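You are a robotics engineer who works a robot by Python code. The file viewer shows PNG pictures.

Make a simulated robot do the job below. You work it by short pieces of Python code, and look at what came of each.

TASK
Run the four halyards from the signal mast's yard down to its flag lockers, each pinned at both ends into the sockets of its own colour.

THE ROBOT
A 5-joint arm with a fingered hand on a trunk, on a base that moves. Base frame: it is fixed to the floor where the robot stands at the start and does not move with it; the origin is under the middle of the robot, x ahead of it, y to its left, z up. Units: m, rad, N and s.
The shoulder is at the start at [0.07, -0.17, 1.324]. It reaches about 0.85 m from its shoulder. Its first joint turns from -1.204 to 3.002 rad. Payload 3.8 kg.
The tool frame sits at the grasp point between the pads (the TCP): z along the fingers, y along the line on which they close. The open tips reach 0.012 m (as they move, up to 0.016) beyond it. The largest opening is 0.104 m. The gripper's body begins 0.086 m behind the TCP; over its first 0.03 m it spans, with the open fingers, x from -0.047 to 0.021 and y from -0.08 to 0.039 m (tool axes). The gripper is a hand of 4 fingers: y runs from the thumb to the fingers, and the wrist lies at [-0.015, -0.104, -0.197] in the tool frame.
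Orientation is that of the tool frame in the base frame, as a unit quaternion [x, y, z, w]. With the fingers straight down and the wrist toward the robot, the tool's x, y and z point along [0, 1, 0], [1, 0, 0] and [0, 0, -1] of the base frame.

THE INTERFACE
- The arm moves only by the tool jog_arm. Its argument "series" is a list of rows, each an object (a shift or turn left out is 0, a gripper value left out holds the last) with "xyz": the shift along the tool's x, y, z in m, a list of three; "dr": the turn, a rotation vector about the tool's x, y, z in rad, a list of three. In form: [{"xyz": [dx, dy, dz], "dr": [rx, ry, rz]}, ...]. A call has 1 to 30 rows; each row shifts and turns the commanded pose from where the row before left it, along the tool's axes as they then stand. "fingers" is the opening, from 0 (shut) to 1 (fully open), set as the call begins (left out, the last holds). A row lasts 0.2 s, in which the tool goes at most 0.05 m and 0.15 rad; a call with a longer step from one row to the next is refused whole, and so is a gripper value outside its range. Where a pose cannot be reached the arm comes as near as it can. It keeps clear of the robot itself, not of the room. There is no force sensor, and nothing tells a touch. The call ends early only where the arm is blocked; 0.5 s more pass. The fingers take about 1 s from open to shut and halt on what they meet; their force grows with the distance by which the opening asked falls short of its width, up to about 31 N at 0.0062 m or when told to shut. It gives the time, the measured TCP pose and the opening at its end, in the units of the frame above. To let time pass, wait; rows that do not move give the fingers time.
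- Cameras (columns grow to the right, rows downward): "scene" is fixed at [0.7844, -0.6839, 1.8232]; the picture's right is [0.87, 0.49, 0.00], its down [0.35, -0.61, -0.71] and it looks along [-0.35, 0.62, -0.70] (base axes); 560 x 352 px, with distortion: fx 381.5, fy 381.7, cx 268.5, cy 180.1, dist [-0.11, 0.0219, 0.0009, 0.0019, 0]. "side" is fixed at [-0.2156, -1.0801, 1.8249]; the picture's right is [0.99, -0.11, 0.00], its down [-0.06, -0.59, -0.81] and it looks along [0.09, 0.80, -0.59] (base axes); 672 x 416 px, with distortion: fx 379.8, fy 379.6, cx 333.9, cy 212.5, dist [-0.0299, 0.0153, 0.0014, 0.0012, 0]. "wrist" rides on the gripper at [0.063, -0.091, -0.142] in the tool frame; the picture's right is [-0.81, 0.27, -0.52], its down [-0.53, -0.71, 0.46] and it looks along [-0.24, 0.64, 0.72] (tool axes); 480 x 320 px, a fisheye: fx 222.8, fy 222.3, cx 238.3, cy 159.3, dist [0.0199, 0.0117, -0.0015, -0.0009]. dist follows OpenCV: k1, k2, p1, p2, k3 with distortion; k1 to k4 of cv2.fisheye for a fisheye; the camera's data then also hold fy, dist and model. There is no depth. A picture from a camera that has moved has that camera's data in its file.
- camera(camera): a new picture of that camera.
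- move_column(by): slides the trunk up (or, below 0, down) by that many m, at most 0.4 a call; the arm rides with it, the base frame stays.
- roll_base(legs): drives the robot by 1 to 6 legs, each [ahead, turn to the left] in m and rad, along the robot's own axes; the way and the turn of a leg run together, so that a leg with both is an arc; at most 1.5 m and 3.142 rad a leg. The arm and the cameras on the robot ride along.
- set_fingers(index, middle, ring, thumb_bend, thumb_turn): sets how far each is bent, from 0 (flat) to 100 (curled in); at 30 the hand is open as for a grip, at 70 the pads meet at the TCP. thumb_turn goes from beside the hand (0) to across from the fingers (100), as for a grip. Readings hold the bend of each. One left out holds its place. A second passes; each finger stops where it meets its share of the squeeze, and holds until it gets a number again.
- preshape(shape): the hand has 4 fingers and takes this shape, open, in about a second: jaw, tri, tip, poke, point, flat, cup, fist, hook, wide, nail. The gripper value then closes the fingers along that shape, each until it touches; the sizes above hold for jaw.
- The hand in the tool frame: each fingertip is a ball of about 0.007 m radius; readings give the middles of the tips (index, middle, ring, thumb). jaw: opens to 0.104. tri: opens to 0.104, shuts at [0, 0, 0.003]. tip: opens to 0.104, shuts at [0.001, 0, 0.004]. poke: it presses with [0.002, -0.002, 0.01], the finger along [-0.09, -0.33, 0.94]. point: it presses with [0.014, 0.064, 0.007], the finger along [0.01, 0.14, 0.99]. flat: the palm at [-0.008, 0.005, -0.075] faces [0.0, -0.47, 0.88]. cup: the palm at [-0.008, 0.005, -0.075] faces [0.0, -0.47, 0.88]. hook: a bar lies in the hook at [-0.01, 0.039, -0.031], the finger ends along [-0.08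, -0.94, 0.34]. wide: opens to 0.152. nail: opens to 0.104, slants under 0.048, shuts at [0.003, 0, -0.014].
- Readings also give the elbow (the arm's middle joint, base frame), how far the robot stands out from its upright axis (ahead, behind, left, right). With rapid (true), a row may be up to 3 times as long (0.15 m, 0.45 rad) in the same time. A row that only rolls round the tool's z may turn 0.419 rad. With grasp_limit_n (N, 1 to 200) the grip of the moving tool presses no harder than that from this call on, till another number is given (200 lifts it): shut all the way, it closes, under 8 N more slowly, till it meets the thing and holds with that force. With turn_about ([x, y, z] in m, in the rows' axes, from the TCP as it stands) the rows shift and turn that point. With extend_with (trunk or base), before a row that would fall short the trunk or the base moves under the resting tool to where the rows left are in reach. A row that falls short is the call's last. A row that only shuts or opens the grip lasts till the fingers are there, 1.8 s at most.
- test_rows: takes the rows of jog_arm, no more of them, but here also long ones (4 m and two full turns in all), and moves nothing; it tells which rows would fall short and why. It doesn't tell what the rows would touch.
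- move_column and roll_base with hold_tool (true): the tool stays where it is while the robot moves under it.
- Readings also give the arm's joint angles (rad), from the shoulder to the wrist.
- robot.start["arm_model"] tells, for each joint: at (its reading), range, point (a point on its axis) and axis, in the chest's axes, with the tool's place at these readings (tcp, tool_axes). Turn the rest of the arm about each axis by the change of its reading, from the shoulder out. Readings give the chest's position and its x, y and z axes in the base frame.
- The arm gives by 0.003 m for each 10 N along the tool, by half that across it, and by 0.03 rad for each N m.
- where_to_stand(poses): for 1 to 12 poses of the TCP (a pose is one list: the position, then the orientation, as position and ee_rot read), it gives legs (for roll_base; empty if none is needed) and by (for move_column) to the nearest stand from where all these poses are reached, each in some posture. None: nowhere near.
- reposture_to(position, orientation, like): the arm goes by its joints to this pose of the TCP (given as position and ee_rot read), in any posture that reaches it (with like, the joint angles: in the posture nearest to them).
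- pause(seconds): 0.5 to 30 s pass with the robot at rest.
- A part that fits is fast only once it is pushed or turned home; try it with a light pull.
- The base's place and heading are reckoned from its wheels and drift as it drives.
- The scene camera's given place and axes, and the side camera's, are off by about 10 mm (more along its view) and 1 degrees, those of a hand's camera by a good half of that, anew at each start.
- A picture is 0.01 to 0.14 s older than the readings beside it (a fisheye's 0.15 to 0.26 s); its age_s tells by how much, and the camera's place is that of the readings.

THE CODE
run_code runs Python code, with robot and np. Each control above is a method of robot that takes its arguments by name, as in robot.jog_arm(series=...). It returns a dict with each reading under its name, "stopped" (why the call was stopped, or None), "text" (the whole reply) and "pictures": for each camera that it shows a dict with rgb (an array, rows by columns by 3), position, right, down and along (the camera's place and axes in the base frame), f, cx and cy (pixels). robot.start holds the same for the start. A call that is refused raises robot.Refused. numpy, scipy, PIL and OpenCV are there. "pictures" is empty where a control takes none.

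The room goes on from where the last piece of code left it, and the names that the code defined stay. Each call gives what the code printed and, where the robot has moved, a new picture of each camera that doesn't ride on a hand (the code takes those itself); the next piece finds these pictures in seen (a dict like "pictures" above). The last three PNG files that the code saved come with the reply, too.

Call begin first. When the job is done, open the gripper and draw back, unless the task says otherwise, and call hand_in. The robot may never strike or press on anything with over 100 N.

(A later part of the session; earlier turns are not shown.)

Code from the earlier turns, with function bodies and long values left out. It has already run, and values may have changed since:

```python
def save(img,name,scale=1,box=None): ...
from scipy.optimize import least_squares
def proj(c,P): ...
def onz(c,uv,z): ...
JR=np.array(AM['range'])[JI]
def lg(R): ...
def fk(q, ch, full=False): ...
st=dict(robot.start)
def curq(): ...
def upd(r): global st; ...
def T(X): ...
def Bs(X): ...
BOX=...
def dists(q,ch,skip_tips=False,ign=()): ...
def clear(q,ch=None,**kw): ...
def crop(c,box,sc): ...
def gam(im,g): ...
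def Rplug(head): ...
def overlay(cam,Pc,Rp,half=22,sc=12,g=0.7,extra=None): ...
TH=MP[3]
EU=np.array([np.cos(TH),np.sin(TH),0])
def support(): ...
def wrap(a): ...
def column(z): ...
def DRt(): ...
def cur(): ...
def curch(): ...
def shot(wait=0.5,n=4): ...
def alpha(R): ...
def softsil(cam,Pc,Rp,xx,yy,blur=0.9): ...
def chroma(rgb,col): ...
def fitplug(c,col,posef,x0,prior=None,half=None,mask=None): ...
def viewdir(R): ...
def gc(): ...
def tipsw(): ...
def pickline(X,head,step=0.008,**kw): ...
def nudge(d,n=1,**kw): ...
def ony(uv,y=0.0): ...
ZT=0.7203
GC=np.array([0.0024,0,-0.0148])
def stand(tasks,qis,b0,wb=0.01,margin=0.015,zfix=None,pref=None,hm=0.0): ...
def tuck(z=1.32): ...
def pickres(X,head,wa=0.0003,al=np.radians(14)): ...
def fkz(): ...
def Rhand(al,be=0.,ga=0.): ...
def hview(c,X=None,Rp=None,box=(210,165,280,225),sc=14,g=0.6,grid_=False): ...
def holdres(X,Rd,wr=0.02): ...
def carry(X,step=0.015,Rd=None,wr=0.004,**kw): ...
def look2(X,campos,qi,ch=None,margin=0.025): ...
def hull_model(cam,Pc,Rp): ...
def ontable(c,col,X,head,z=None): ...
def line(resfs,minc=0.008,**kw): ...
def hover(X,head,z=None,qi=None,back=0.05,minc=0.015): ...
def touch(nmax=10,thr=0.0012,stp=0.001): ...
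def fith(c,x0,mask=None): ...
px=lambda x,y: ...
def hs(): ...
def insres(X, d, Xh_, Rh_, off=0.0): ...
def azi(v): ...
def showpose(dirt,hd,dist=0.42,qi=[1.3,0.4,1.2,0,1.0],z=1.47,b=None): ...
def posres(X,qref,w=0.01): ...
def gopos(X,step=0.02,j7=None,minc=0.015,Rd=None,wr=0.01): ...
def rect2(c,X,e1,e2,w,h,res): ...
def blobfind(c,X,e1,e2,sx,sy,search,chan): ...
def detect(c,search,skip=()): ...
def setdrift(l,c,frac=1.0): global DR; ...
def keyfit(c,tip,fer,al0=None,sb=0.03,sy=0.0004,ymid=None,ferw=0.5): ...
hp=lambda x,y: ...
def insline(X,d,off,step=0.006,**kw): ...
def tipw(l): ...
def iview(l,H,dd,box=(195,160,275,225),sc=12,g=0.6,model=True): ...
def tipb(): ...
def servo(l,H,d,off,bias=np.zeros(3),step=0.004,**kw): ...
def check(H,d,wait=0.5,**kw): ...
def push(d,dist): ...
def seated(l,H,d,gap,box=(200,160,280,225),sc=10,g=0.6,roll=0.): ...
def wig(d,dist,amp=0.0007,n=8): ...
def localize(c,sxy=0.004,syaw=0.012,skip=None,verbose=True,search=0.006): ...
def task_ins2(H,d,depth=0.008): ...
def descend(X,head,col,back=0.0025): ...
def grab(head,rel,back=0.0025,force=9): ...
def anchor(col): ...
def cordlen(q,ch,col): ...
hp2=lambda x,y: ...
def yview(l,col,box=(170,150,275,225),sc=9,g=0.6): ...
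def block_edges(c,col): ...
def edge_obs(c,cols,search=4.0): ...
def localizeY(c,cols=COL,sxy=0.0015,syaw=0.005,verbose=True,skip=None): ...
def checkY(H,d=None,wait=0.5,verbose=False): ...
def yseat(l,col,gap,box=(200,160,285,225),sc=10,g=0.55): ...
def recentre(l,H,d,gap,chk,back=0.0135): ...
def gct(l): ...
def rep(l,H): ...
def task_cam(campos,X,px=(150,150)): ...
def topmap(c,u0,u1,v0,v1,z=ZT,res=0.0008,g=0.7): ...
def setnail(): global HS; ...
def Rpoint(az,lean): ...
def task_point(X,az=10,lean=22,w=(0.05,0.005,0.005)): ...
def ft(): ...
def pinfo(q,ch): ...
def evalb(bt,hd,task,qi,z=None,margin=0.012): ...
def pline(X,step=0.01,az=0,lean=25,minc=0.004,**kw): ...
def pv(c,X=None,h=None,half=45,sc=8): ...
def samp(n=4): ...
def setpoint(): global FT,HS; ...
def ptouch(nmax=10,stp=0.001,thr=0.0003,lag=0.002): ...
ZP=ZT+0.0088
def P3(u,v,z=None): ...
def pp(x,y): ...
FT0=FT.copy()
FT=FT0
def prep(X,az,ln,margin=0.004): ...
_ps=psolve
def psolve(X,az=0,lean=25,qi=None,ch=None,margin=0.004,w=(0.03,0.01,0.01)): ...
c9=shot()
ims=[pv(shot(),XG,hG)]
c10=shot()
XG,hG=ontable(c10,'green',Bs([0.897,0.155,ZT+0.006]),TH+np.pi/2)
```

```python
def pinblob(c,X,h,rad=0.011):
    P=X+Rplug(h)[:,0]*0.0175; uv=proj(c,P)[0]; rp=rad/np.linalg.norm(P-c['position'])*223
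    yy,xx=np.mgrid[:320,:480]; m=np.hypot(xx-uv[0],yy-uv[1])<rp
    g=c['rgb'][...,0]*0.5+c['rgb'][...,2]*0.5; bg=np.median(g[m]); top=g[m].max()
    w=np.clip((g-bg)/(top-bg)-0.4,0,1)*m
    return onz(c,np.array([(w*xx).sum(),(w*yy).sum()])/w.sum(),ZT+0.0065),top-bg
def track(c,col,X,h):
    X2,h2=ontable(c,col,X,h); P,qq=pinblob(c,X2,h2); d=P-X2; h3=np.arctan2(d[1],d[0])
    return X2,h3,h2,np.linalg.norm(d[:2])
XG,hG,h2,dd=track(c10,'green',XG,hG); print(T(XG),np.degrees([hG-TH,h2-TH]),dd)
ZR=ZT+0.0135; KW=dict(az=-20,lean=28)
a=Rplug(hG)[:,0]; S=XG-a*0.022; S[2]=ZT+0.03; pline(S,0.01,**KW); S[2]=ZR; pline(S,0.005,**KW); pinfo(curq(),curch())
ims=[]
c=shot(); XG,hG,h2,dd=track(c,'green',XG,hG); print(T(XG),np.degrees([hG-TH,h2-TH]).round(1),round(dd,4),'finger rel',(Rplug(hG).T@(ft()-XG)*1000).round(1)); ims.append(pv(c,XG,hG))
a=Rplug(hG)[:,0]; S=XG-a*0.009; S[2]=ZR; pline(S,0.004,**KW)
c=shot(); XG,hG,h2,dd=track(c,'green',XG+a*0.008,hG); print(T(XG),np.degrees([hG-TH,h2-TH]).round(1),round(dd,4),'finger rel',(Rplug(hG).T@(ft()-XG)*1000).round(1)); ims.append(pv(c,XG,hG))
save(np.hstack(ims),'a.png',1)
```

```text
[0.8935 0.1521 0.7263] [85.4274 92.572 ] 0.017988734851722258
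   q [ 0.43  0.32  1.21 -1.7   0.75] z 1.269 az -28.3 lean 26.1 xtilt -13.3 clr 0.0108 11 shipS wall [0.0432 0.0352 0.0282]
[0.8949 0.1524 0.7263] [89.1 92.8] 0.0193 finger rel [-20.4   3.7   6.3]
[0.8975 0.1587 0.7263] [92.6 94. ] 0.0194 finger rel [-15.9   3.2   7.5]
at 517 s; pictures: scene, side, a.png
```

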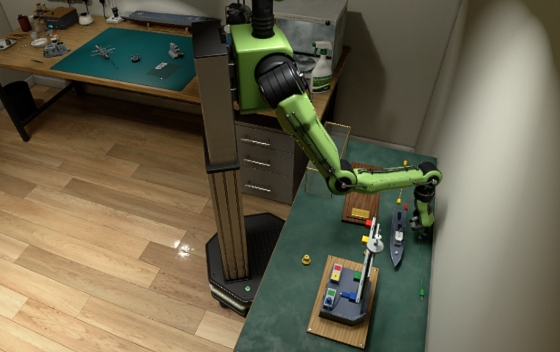

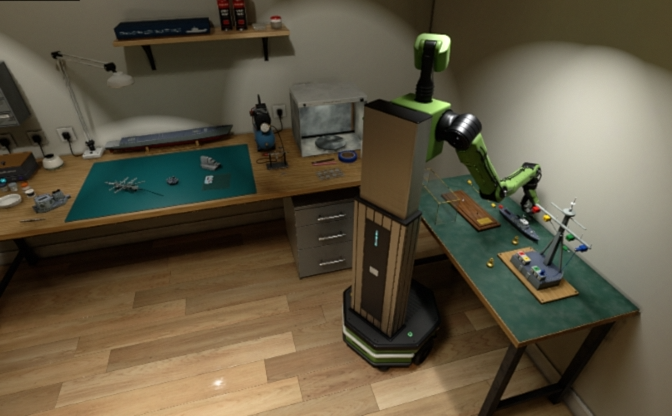

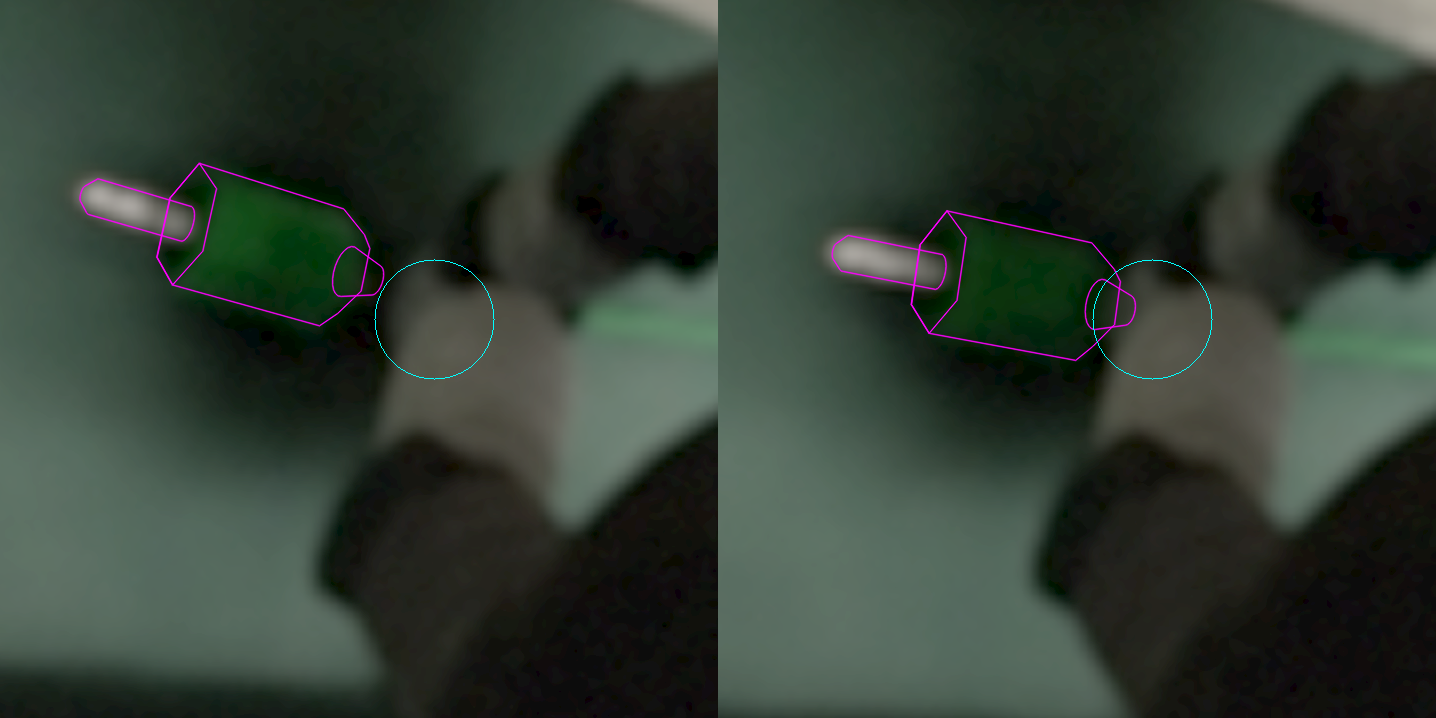

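```python
def pushloop(X,h,col,target,n,step=0.008,k=0.9,kw=None,zr=None):
    ims=[]; zr=ZR if zr is None else zr
    for i in range(n):
        f=ft(); rel=Rplug(h).T@(f-X); a=Rplug(h)[:,0]; l=Rplug(h)[:,1]
        if (target-X)@a<0.004: break
        if abs(rel[1])>0.0025:
            S=f-a*0.002; S[2]=zr; pline(S,0.004,**kw); S=S-l*rel[1]; pline(S,0.004,**kw); f=ft(); rel=Rplug(h).T@(f-X)
        d=target+a*0.02-X; hd=np.arctan2(d[1],d[0]); g=X+a*0.001-f; gam_=np.arctan2(g[1],g[0])
        err=wrap(h-hd)
        if abs(err)>0.6: print('lost'); break
        psi=gam_+np.clip(k*err,-0.45,0.45); slack=max(0,-rel[0]-0.0165)
        S=f+a*slack+step*np.array([np.cos(psi),np.sin(psi),0]); S[2]=zr; pline(S,0.005,**kw)
        c=shot(); X,h,h2,dd=track(c,col,X+a*step,h); print(i,T(X)[:2],np.degrees([h-TH,h2-TH]).round(1),round(dd,4),'finger rel',(Rplug(h).T@(ft()-X)*1000).round(1))
        ims.append(pv(c,X,h,sc=4))
    return X,h,ims
TG=P3(0.879,0.318,ZT+0.006)
XG,hG,ims=pushloop(XG,hG,'green',TG,5,kw=KW)
save(np.hstack(ims),'a.png',1)
```

```text
0 [0.898  0.1629] [95.7 87.4] 0.0228 finger rel [-11.3   0.3   7.9]
1 [0.8967 0.1748] [101.5  96. ] 0.0204 finger rel [-16.6   0.6   6.3]
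2 [0.8923 0.1808] [103.5  99.8] 0.0198 finger rel [-14.6  -1.3   8. ]
3 [0.8902 0.1885] [102.1  96.7] 0.0203 finger rel [-15.8   0.8   8. ]
4 [0.8874 0.1963] [104.   97.1] 0.0193 finger rel [-15.2   0.3   6.8]
at 524 s; pictures: scene, side, a.png
```

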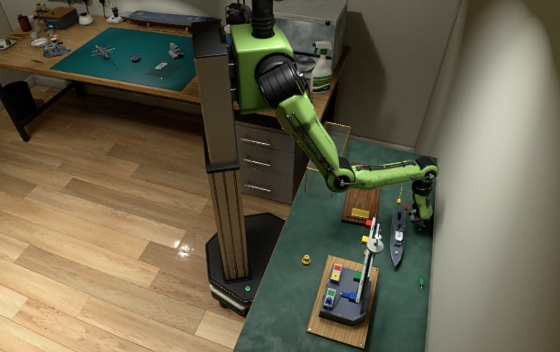

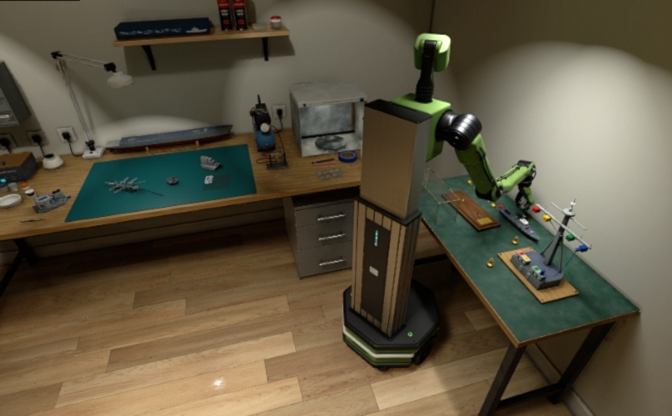

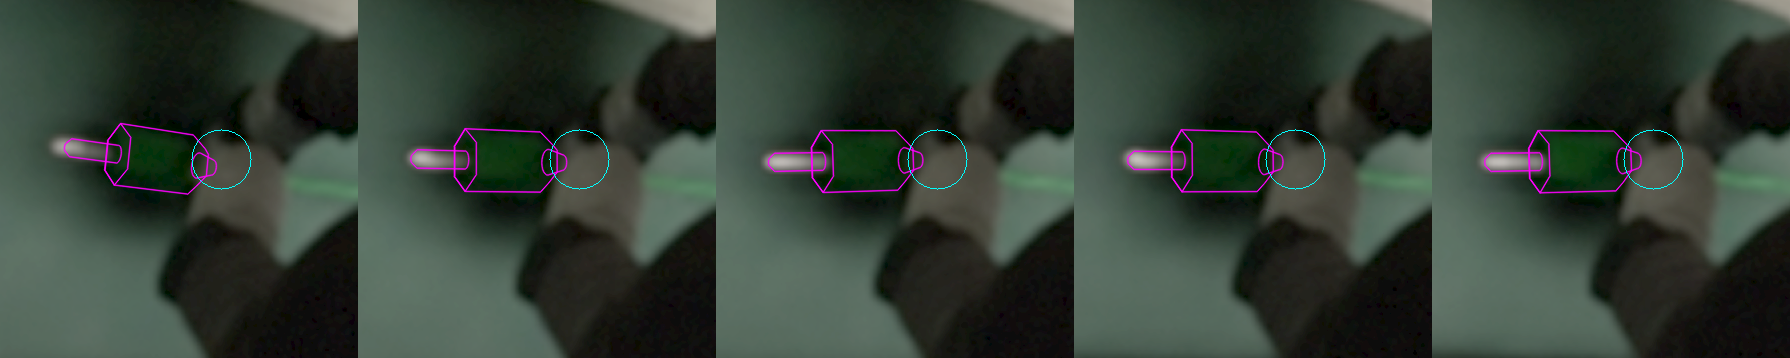

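```python
def pushdir(X,h,col,psi,n,step=0.010,kw=None):
    ims=[]
    for i in range(n):
        S=ft()+step*np.array([np.cos(psi),np.sin(psi),0]); S[2]=ZR; pline(S,0.005,**kw)
        c=shot(); X,h,h2,dd=track(c,col,X+Rplug(h)[:,0]*step,h); rel=Rplug(h).T@(ft()-X); print(i,T(X)[:2],np.degrees([h-TH,h2-TH]).round(1),round(dd,4),'finger rel',(rel*1000).round(1))
        ims.append(pv(c,X,h,sc=4))
        if abs(wrap(h-psi))>0.38 or abs(rel[1])>0.005: break
    return X,h,ims
XG,hG,ims=pushdir(XG,hG,'green',TH+np.radians(97),5,kw=KW)
save(np.hstack(ims),'a.png',1)
```

```text
0 [0.8868 0.2062] [106.9  98.9] 0.0194 finger rel [-15.7   0.2   7.8]
1 [0.8847 0.217 ] [110. 101.] 0.0186 finger rel [-16.3   2.6   7.3]
2 [0.8829 0.2267] [115.6 106.4] 0.0199 finger rel [-16.2   2.5   8.3]
3 [0.8801 0.2361] [118.  111.6] 0.0199 finger rel [-16.5   1.    6.3]
4 [0.8772 0.2449] [122.5 112. ] 0.0195 finger rel [-18.1   0.8   7.1]
at 532 s; pictures: scene, side, a.png
```

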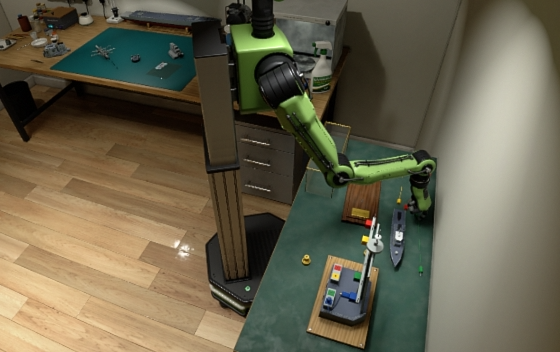

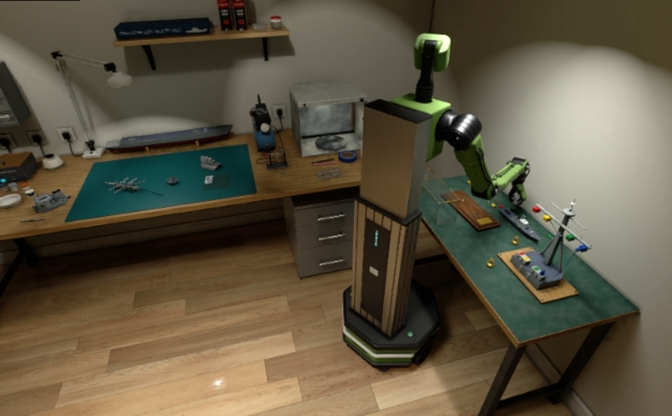

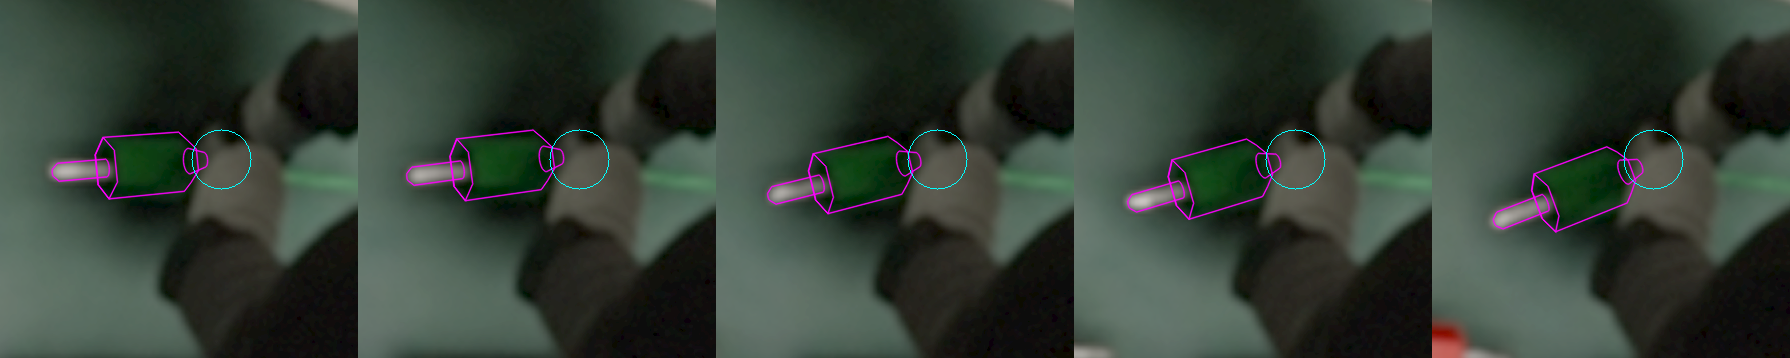

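```python
def reseat(X,h,e,kw,backd=0.0205):
    R=Rplug(h); rel=R.T@(ft()-X)
    S=X+R@[-backd,rel[1],0]; S[2]=ZR; pline(S,0.004,**kw)
    S=X+R@[-backd,e,0]; S[2]=ZR; pline(S,0.004,**kw)
    S=X+R@[-0.0165,e,0]; S[2]=ZR; pline(S,0.004,**kw)
def step1(X,h,col,psi,step,kw):
    psi=TH+np.radians(psi); S=ft()+step*np.array([np.cos(psi),np.sin(psi),0]); S[2]=ZR; pline(S,0.004,**kw)
    c=shot(); X,h,h2,dd=track(c,col,X+Rplug(h)[:,0]*step,h); rel=Rplug(h).T@(ft()-X); print(T(X)[:2],np.degrees([h-TH,h2-TH]).round(1),round(dd,4),'finger rel',(rel*1000).round(1))
    return X,h,pv(c,X,h,sc=4)
reseat(XG,hG,0.0055,KW); ims=[]
for i in range(3):
    XG,hG,im=step1(XG,hG,'green',100,0.006,KW); ims.append(im)
    if np.degrees(hG-TH)<100: break
save(np.hstack(ims),'a.png',1)
```

```text
[0.8775 0.248 ] [122.1 115.1] 0.0206 finger rel [-14.3   4.2   8.1]
[0.8754 0.2551] [120.2 110.9] 0.0186 finger rel [-16.4   4.3   8.2]
[0.8744 0.2613] [121.4 110.8] 0.0189 finger rel [-15.8   5.4   7. ]
at 538 s; pictures: scene, side, a.png
```

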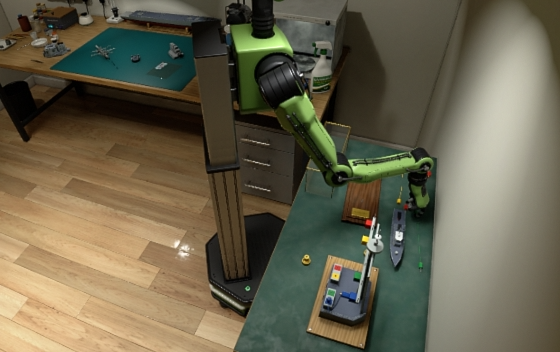

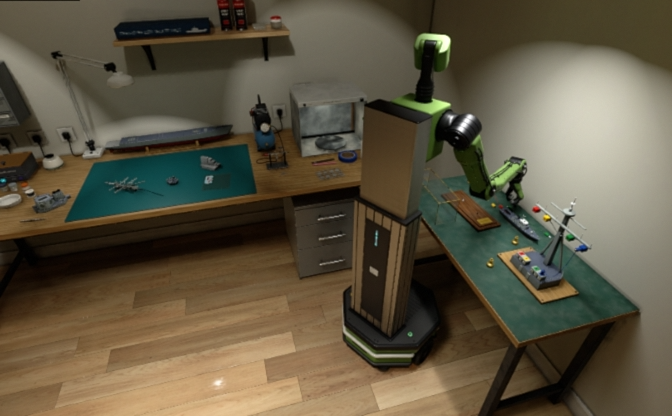

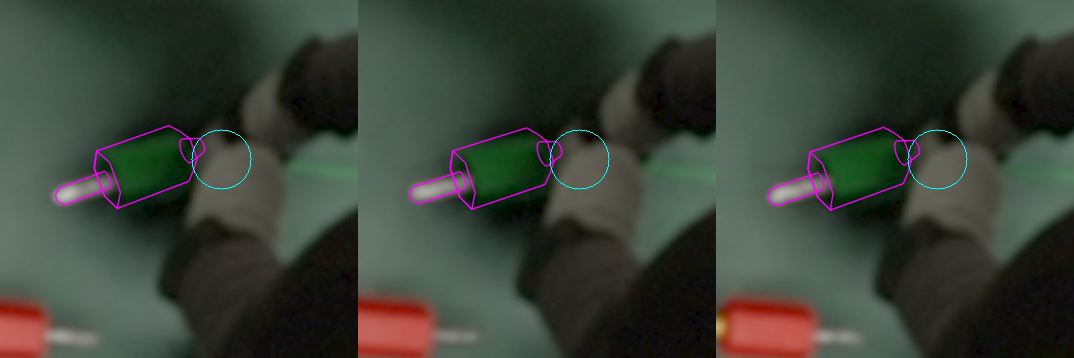

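```python
R=Rplug(hG); S=ft()-R[:,0]*0.004; pline(S,0.004,**KW); S[2]=ZT+0.026; pline(S,0.008,**KW)
S=XG+R@[0.018,0.0125,0]; S[2]=ZT+0.026; pline(S,0.012,**KW); S[2]=ZP; pline(S,0.006,**KW); print(T(ft()))
S=S+Bs([0.0165,0.003,0]); pline(S,0.004,**KW)
S=S-Bs([0.004,0,0]); pline(S,0.004,**KW); S[2]=ZT+0.028; pline(S,0.008,**KW)
pline(P3(0.879,0.235,ZT+0.028),0.012,**KW)
c=shot(); XG,hG,h2,dd=track(c,'green',XG+0.004*EU,TH+np.radians(95)); print(T(XG),np.degrees([hG-TH,h2-TH]).round(1),round(dd,4))
save(pv(c,XG,hG),'a.png',1); save(gam(c['rgb'],0.6),'c.png',3)
```

```text
[0.856  0.2724 0.7302]
[0.8842 0.2585 0.7263] [ 97.6 101. ] 0.0166
at 547 s; pictures: scene, side, a.png, c.png
```

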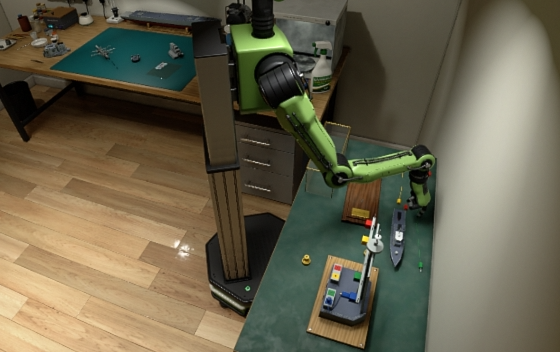

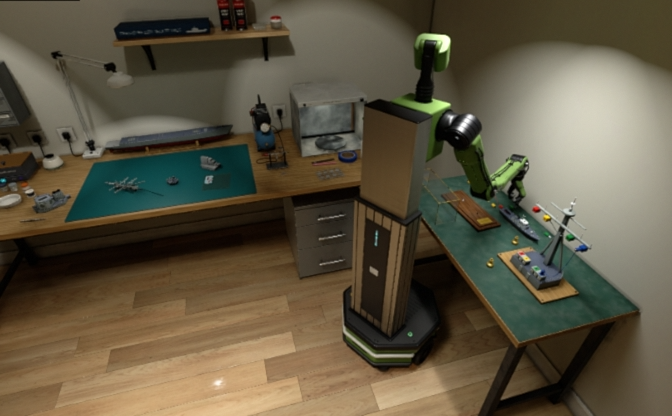

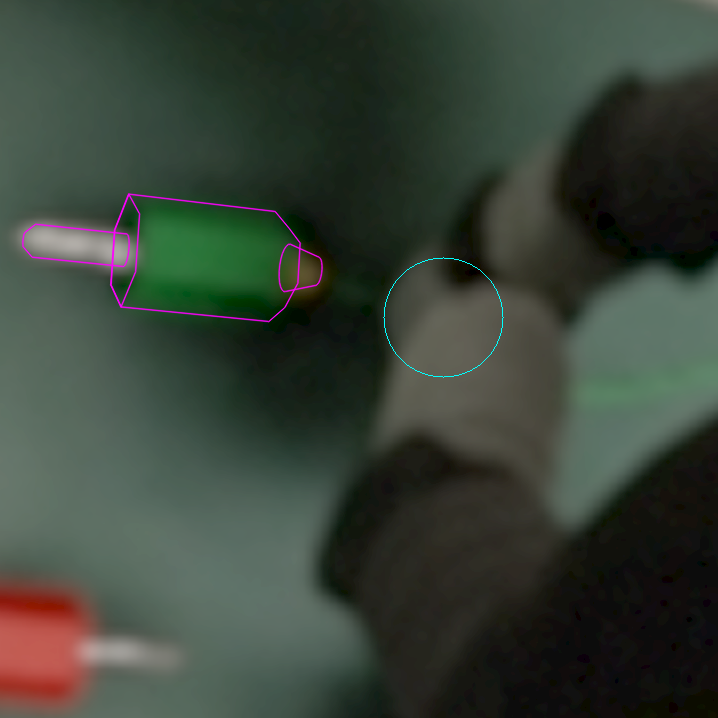

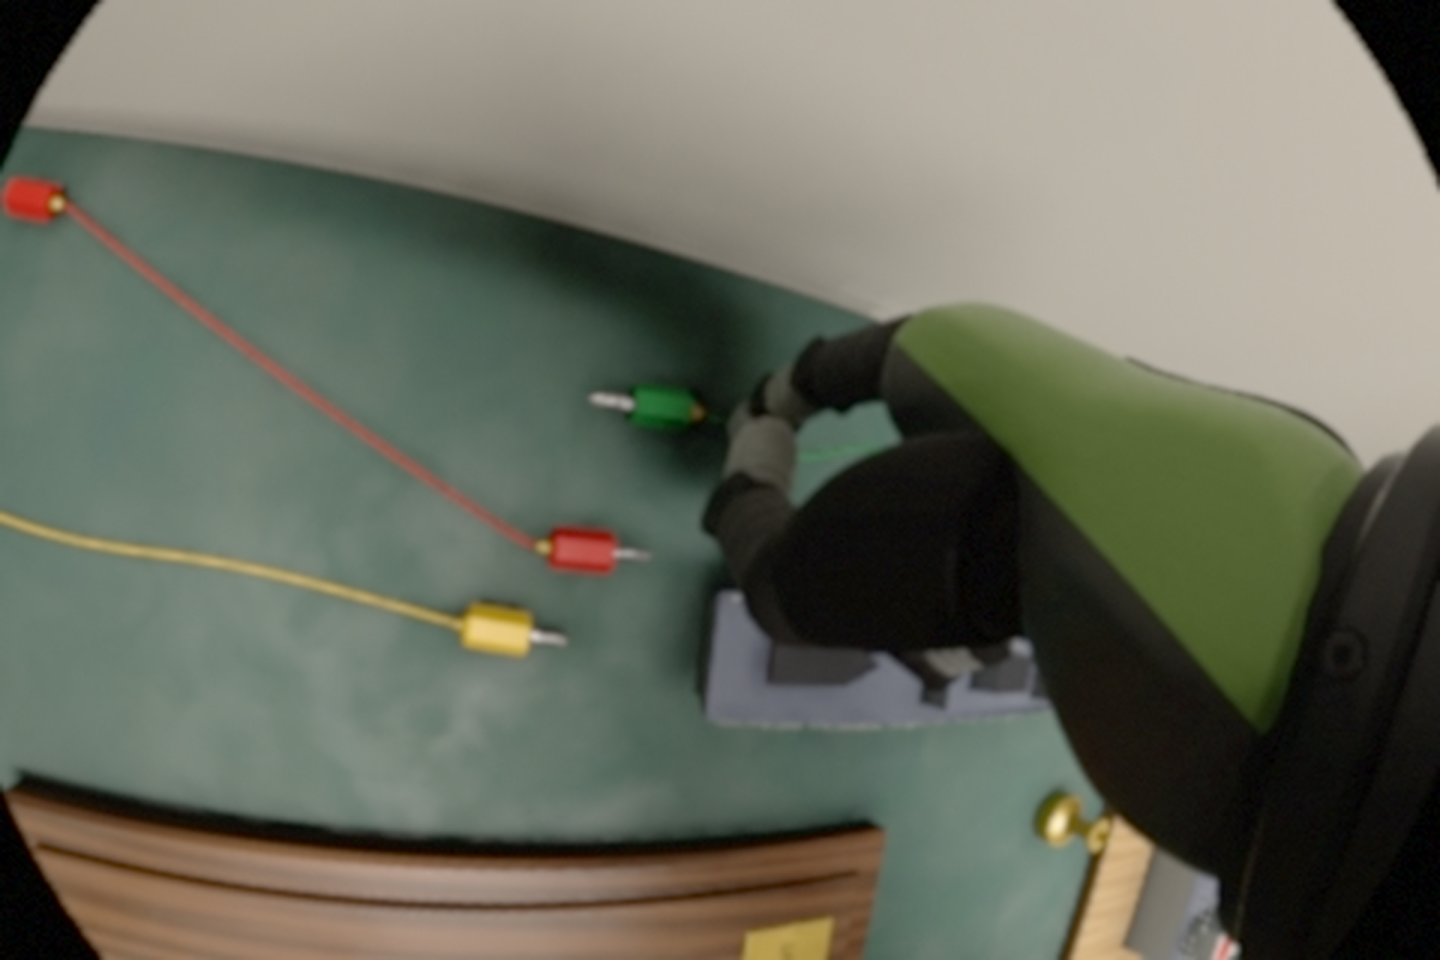

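```python
R=Rplug(hG); S=XG+R@[-0.022,0.003,0]; S[2]=ZT+0.028; pline(S,0.01,**KW); S[2]=ZR; pline(S,0.005,**KW)
S=XG+R@[-0.0165,0.003,0]; S[2]=ZR; pline(S,0.005,**KW); ims=[]
for i in range(7):
    err=np.degrees(hG-TH)-95
    XG,hG,im=step1(XG,hG,'green',95+np.clip(0.8*err,-15,15),0.009,KW); ims.append(im)
    if T(XG)[1]>0.312 or abs(np.degrees(hG-TH)-95)>18: break
save(np.hstack(ims),'a.png',1)
```

```text
[0.883  0.2674] [96.5 96.2] 0.0152 finger rel [-16.8   1.6   7.1]
[0.883  0.2773] [96.2 98.6] 0.0144 finger rel [-17.9   2.8   6.6]
[0.8815 0.2844] [97.6 97. ] 0.0149 finger rel [-16.5   0.8   8.1]
[0.8819 0.2939] [ 96.7 100.5] 0.0152 finger rel [-16.    3.4   7.4]
[0.879  0.3052] [95.5 97.4] 0.0137 finger rel [-18.1   1.3   5.5]
[0.8814 0.3129] [95.7 97. ] 0.0129 finger rel [-16.4   3.7   8.3]
at 558 s; pictures: scene, side
```

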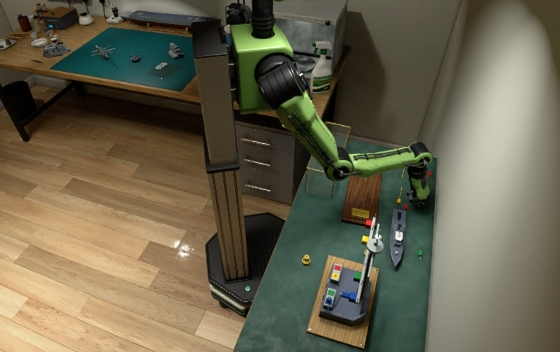

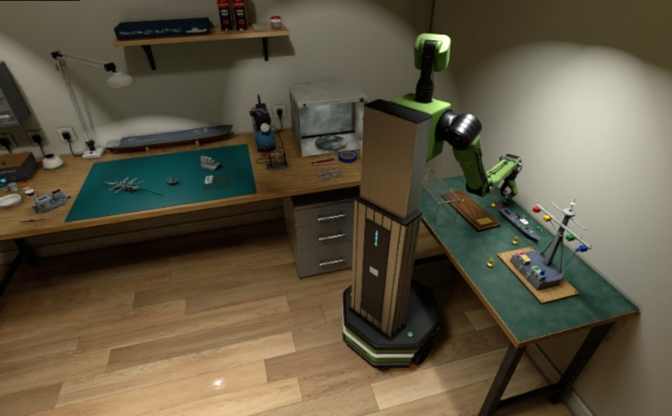

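```python
R=Rplug(hG); S=ft()-R[:,0]*0.004; pline(S,0.004,**KW); S[2]=ZT+0.028; pline(S,0.008,**KW)
KW2=dict(az=0,lean=25)
pline(P3(0.861,0.325,ZT+0.028),0.012,**KW2); pline(P3(0.861,0.325,ZT+0.0075),0.006,**KW2); print(T(ft()))
pline(P3(0.826,0.322,ZT+0.0075),0.005,**KW2); print(T(ft()))
pline(P3(0.83,0.322,ZT+0.03),0.008,**KW2); pline(P3(0.87,0.27,ZT+0.10),0.02,az=0,lean=15)
c=shot(); XG,hG,h2,dd=track(c,'green',XG,hG); print(T(XG),np.degrees([hG-TH,h2-TH]).round(1),round(dd,4))
save(topmap(c,0.76,0.96,0.1,0.58,res=0.0004),'b.png',1)
```

```text
[0.8604 0.3251 0.7281]
[0.8267 0.3208 0.7271]
[0.8798 0.3112 0.7263] [93.7 93.4] 0.0161
at 568 s; pictures: scene, side, b.png
```

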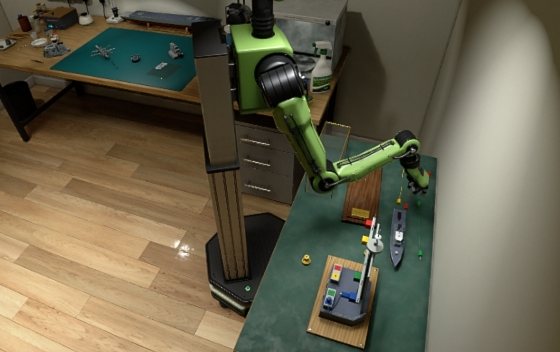

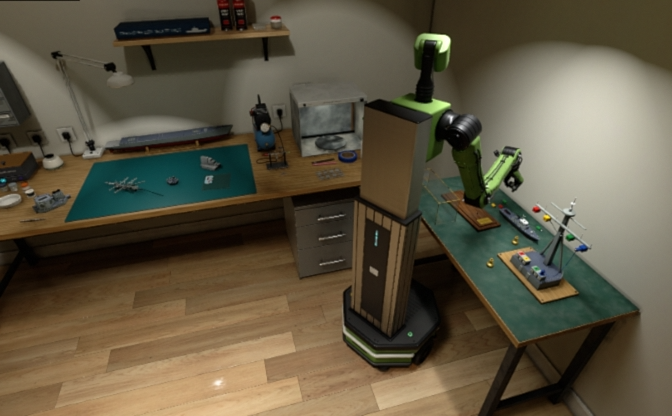

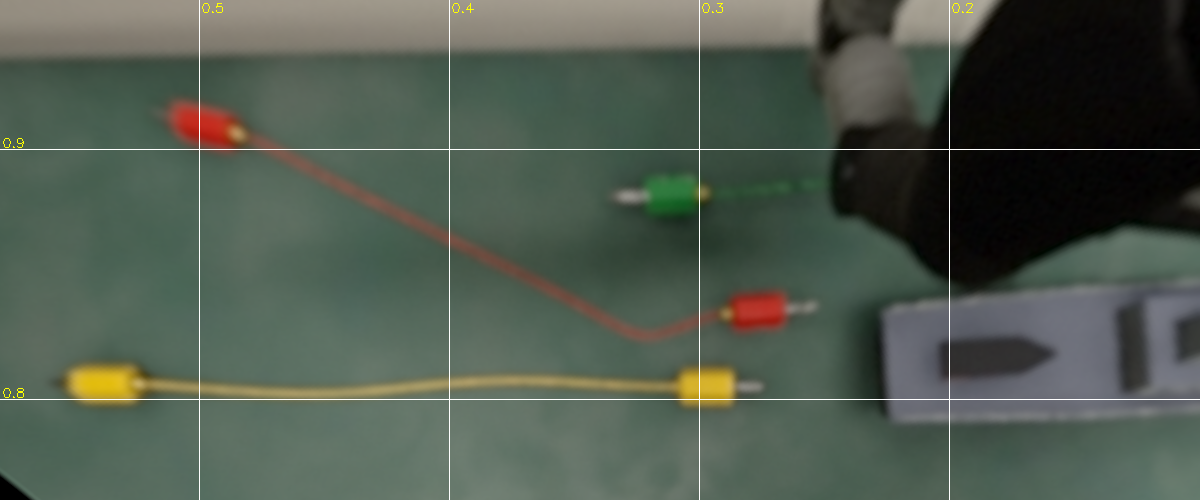

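```python
pline(P3(0.86,0.29,ZT+0.13),0.02,az=0,lean=12)
setnail(); upd(robot.preshape(shape='nail')); upd(robot.jog_arm(series=[{}],fingers=0.26,grasp_limit_n=9)); hs()
hover(XG,hG,z=1.30,qi=[0.37,0.06,0.95,-0.63,0.53],back=0.05,minc=0.004)
c=shot(); XG,hG,h2,dd=track(c,'green',XG,hG); print(T(XG),np.degrees([hG-TH,h2-TH]).round(1),round(dd,4)); print(clear(curq()))
save(overlay(c,XG,Rplug(hG),40,10,g=0.6),'a.png',1); save(gam(c['rgb'],0.6),'c.png',3)
```

```text
w 0.0263 [0.0018, 0.0196, -0.0137] [0.002, -0.0215, -0.0156]
grasp q [ 0.3696  0.11    0.9624 -0.66    0.5466] alpha 13.6 0.0
t 575.7 p [0.7897 0.4564 0.7543] q [ 0.257  0.096  1.279 -0.853  0.571] ch [0.2102 0.2276 1.2999 0.703 ] w 0.0274 stop None
[0.88   0.3106 0.7263] [95.2 92.3] 0.0159
(np.float64(0.0401), 3, 'wall')
at 576 s; pictures: scene, side, a.png, c.png
```

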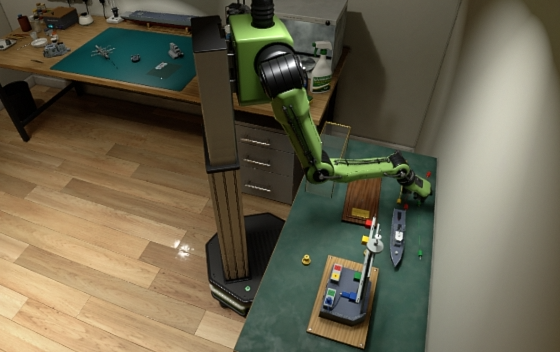

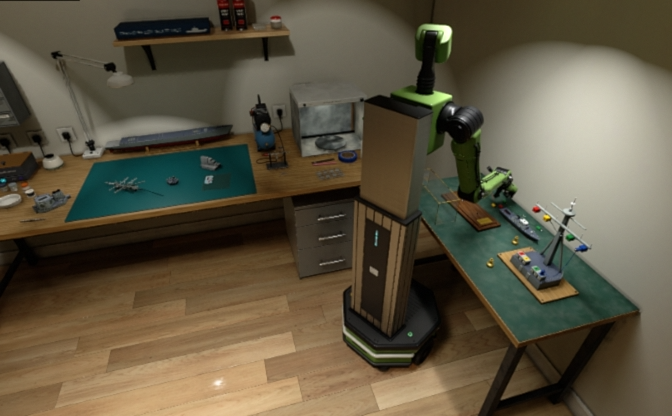

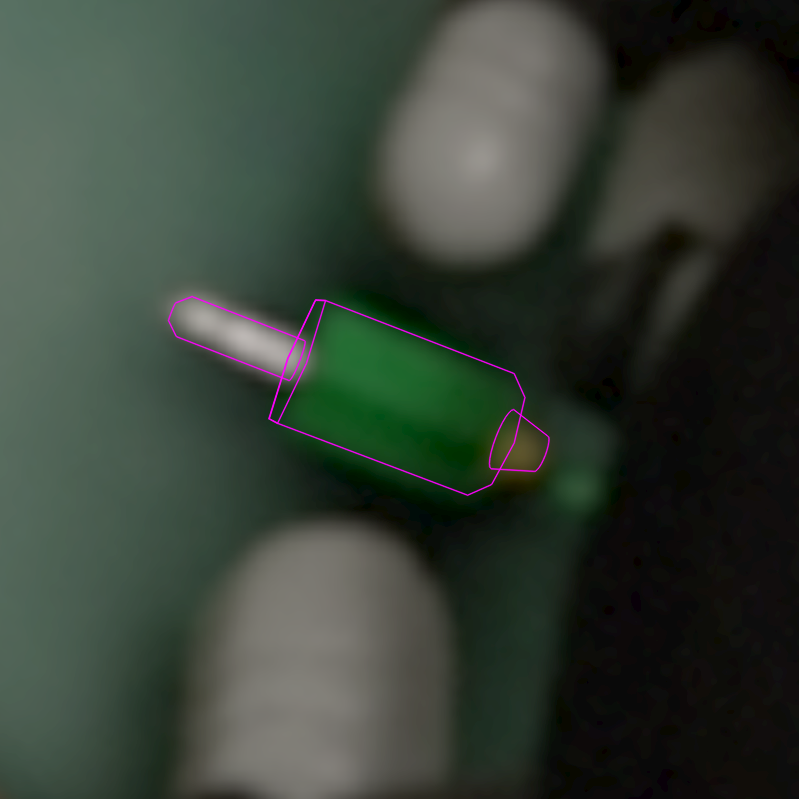

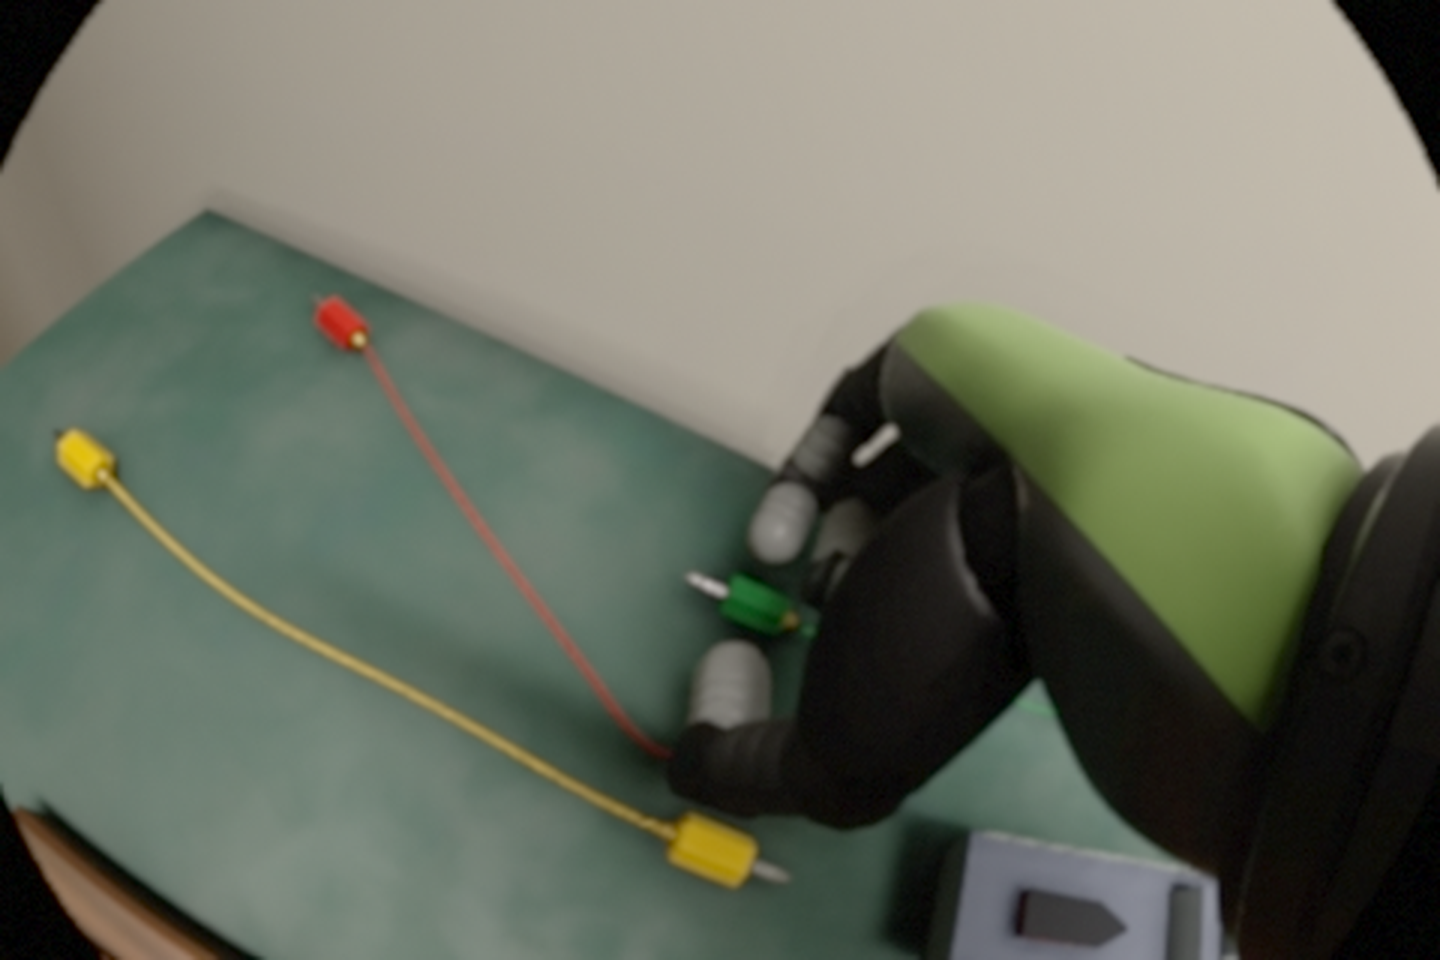

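```python
hG=TH+np.radians(94.5)
X2,h2,rel,im=descend(XG,hG,'green'); print(clear(curq(),skip_tips=True)); sd,ks=dists(curq(),curch()); print('wall',sd[:,ks.index('wall')].min())
save(im,'a.png',1)
def sim_hold(X,q,ch,wr=0.004):
    Rd=fk(q,ch)[1]
    def f(x):
        p,R=fk(x,ch); return np.r_[p+R@GC-X,wr*lg(Rd.T@R),0.003*(x[1]-0.1)]
    s=least_squares(f,q,bounds=(JR[:,0]+.02,JR[:,1]-.02)); p,R=fk(s.x,ch)
    print(T(X),'q',s.x.round(2),'err',np.abs(s.fun[:3]).max().round(4),'alpha',alpha(R).round(0),'lean',np.degrees(np.arcsin(-R[2,1])).round(0),'az',azi(R[:,1]).round(0),clear(s.x,ch)); return s.x
ch=curch().copy(); q=sim_hold(Bs([0.87,0.31,0.89]),curq(),ch); ch[2]=1.46
ch[:2]-=0.28*np.array([np.cos(ch[3]),np.sin(ch[3])]); print(T(np.r_[ch[:2],0]),T(fk(q,ch)[0]))
q=sim_hold(Bs([0.58,0.08,1.05]),q,ch); q=sim_hold(Bs([0.49,0.04,1.05]),q,ch); ch[3]=0.12; print(T(fk(q,ch)[0]))
q=sim_hold(Bs([0.485,-0.19,1.05]),q,ch)
```

```text
rel [ 0.004  -0.0001 -0.0068] dhead -4.3 alpha 12.6
(np.float64(0.0053), 2, 'table')
wall 0.014764318980124435
[0.87 0.31 0.89] q [ 0.32  0.14  1.61 -1.27  0.54] err 0.0 alpha 12.0 lean -0.0 az 4.0 (np.float64(0.0246), 3, 'wall')
[0.0043 0.0466 0.    ] [0.6294 0.1675 1.0351]
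[0.58 0.08 1.05] q [ 0.08  0.28  1.92 -1.35  0.64] err 0.0 alpha 7.0 lean -2.0 az 1.0 (np.float64(0.1459), 7, 'yard')
[0.49 0.04 1.05] q [-0.19  0.33  2.22 -1.43  0.73] err 0.0 alpha 6.0 lean -0.0 az 1.0 (np.float64(0.1982), 3, 'yard')
[ 0.4058 -0.227   1.035 ]
[ 0.485 -0.19   1.05 ] q [ 0.05  0.17  2.   -1.44  0.58] err 0.0 alpha 10.0 lean 2.0 az -30.0 (np.float64(0.1677), 3, 'mast')
at 579 s; pictures: scene, side, a.png
```

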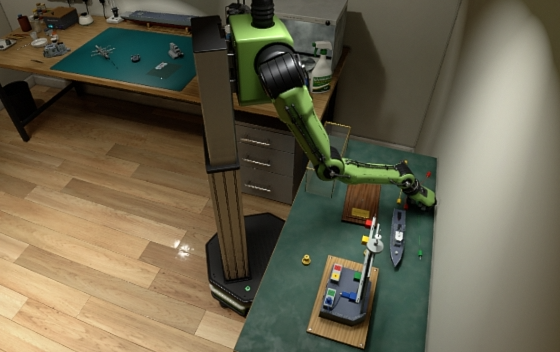

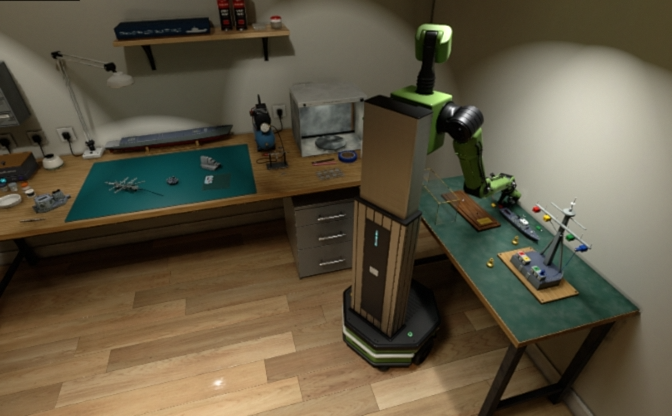

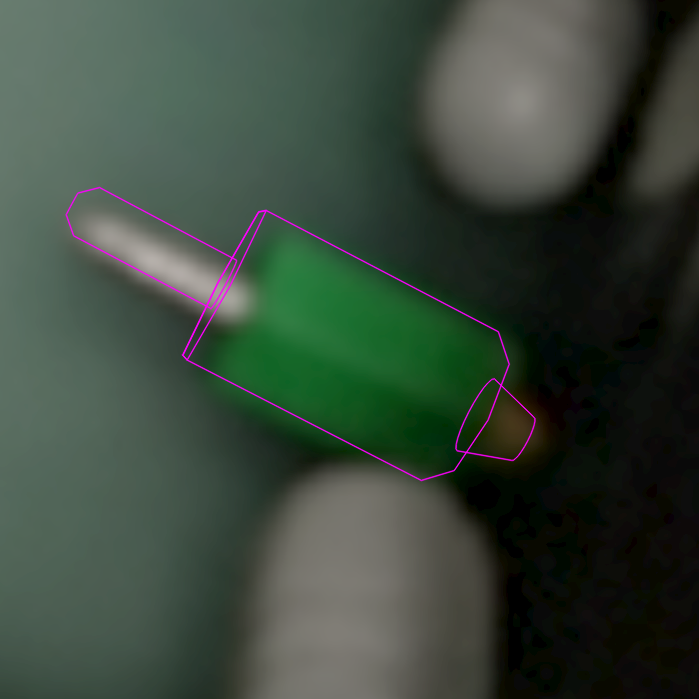

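```python
hG=TH+np.radians(93.5)
c0,ca,cb=grab(hG,np.array([0.0027,-0.0006,0]))
save(np.hstack([hview(x,box=(205,165,280,225),sc=8) for x in (c0,ca,cb)]),'a.png',1)
```

```text
0 0.7293 0.7302 -0.0011 | 1 0.7296 0.7281 -0.0022 | 2 0.7294 0.7282 -0.0011 | 3 0.7292 0.7282 -0.0001 | 4 0.7281 0.728 0.0007 | 5 0.7279 0.7278 0.0015 | 
[0.8187 0.4493 0.7286] [0.8189 0.4519 0.727 ]
w 0.0091 [0.0029, 0.0097, -0.0139] [0.0028, -0.0126, -0.0161]
w 0.0087 [0.0029, 0.0097, -0.0139] [0.0028, -0.0126, -0.0161]
w 0.0073 [0.0029, 0.0097, -0.0139] [0.0028, -0.0126, -0.0161]
at 588 s; pictures: scene, side, a.png
```

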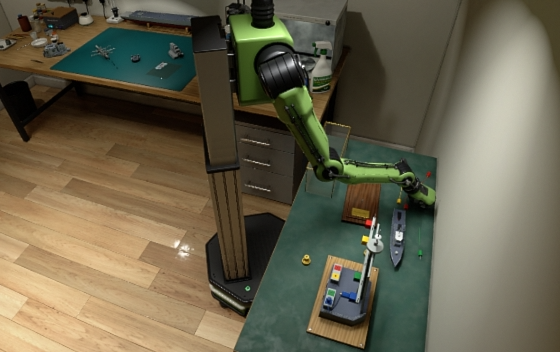

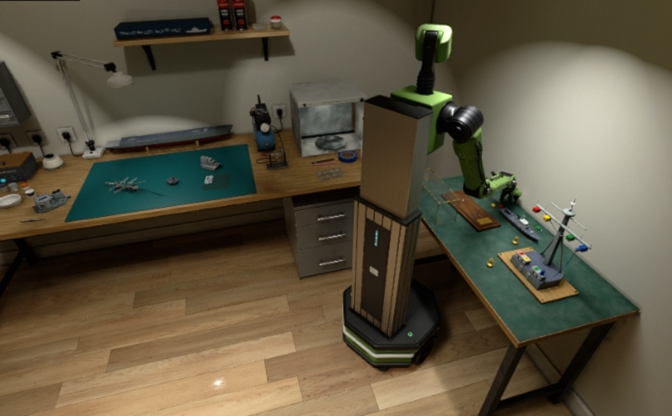

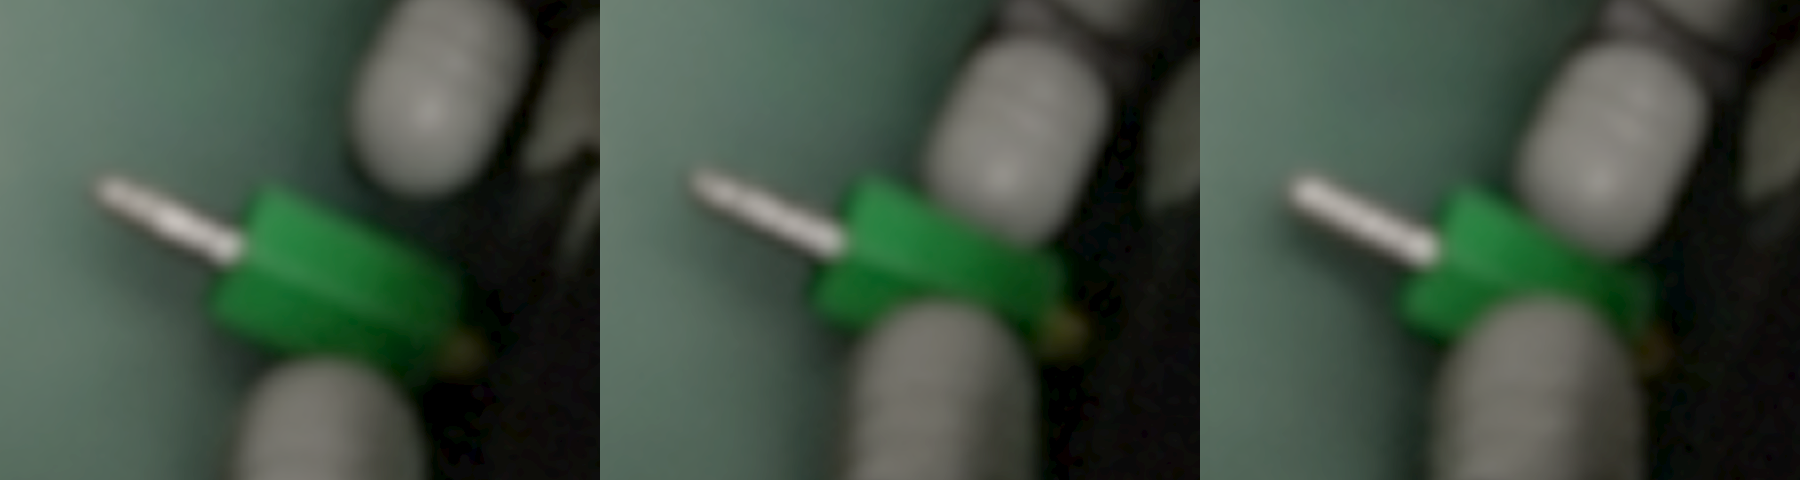

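```python
carry(Bs([0.874,0.315,0.89]),step=0.010); hs()
column(1.46); hs(); c=shot(0,2)
save(hview(c,box=(205,165,280,225),sc=8),'a.png',1); save(gam(c['rgb'],0.6),'c.png',2)
s=robot.camera(camera='scene')['pictures']['scene']; save(gam(crop(s,(340,130,470,300),6),0.7),'b.png',1)
```

```text
w 0.0054 [0.0032, 0.0093, -0.0131] [0.0023, -0.0132, -0.0151]
w 0.0054 [0.0032, 0.0093, -0.0131] [0.0023, -0.0132, -0.0151]
at 594 s; pictures: scene, side, a.png, c.png, b.png
```

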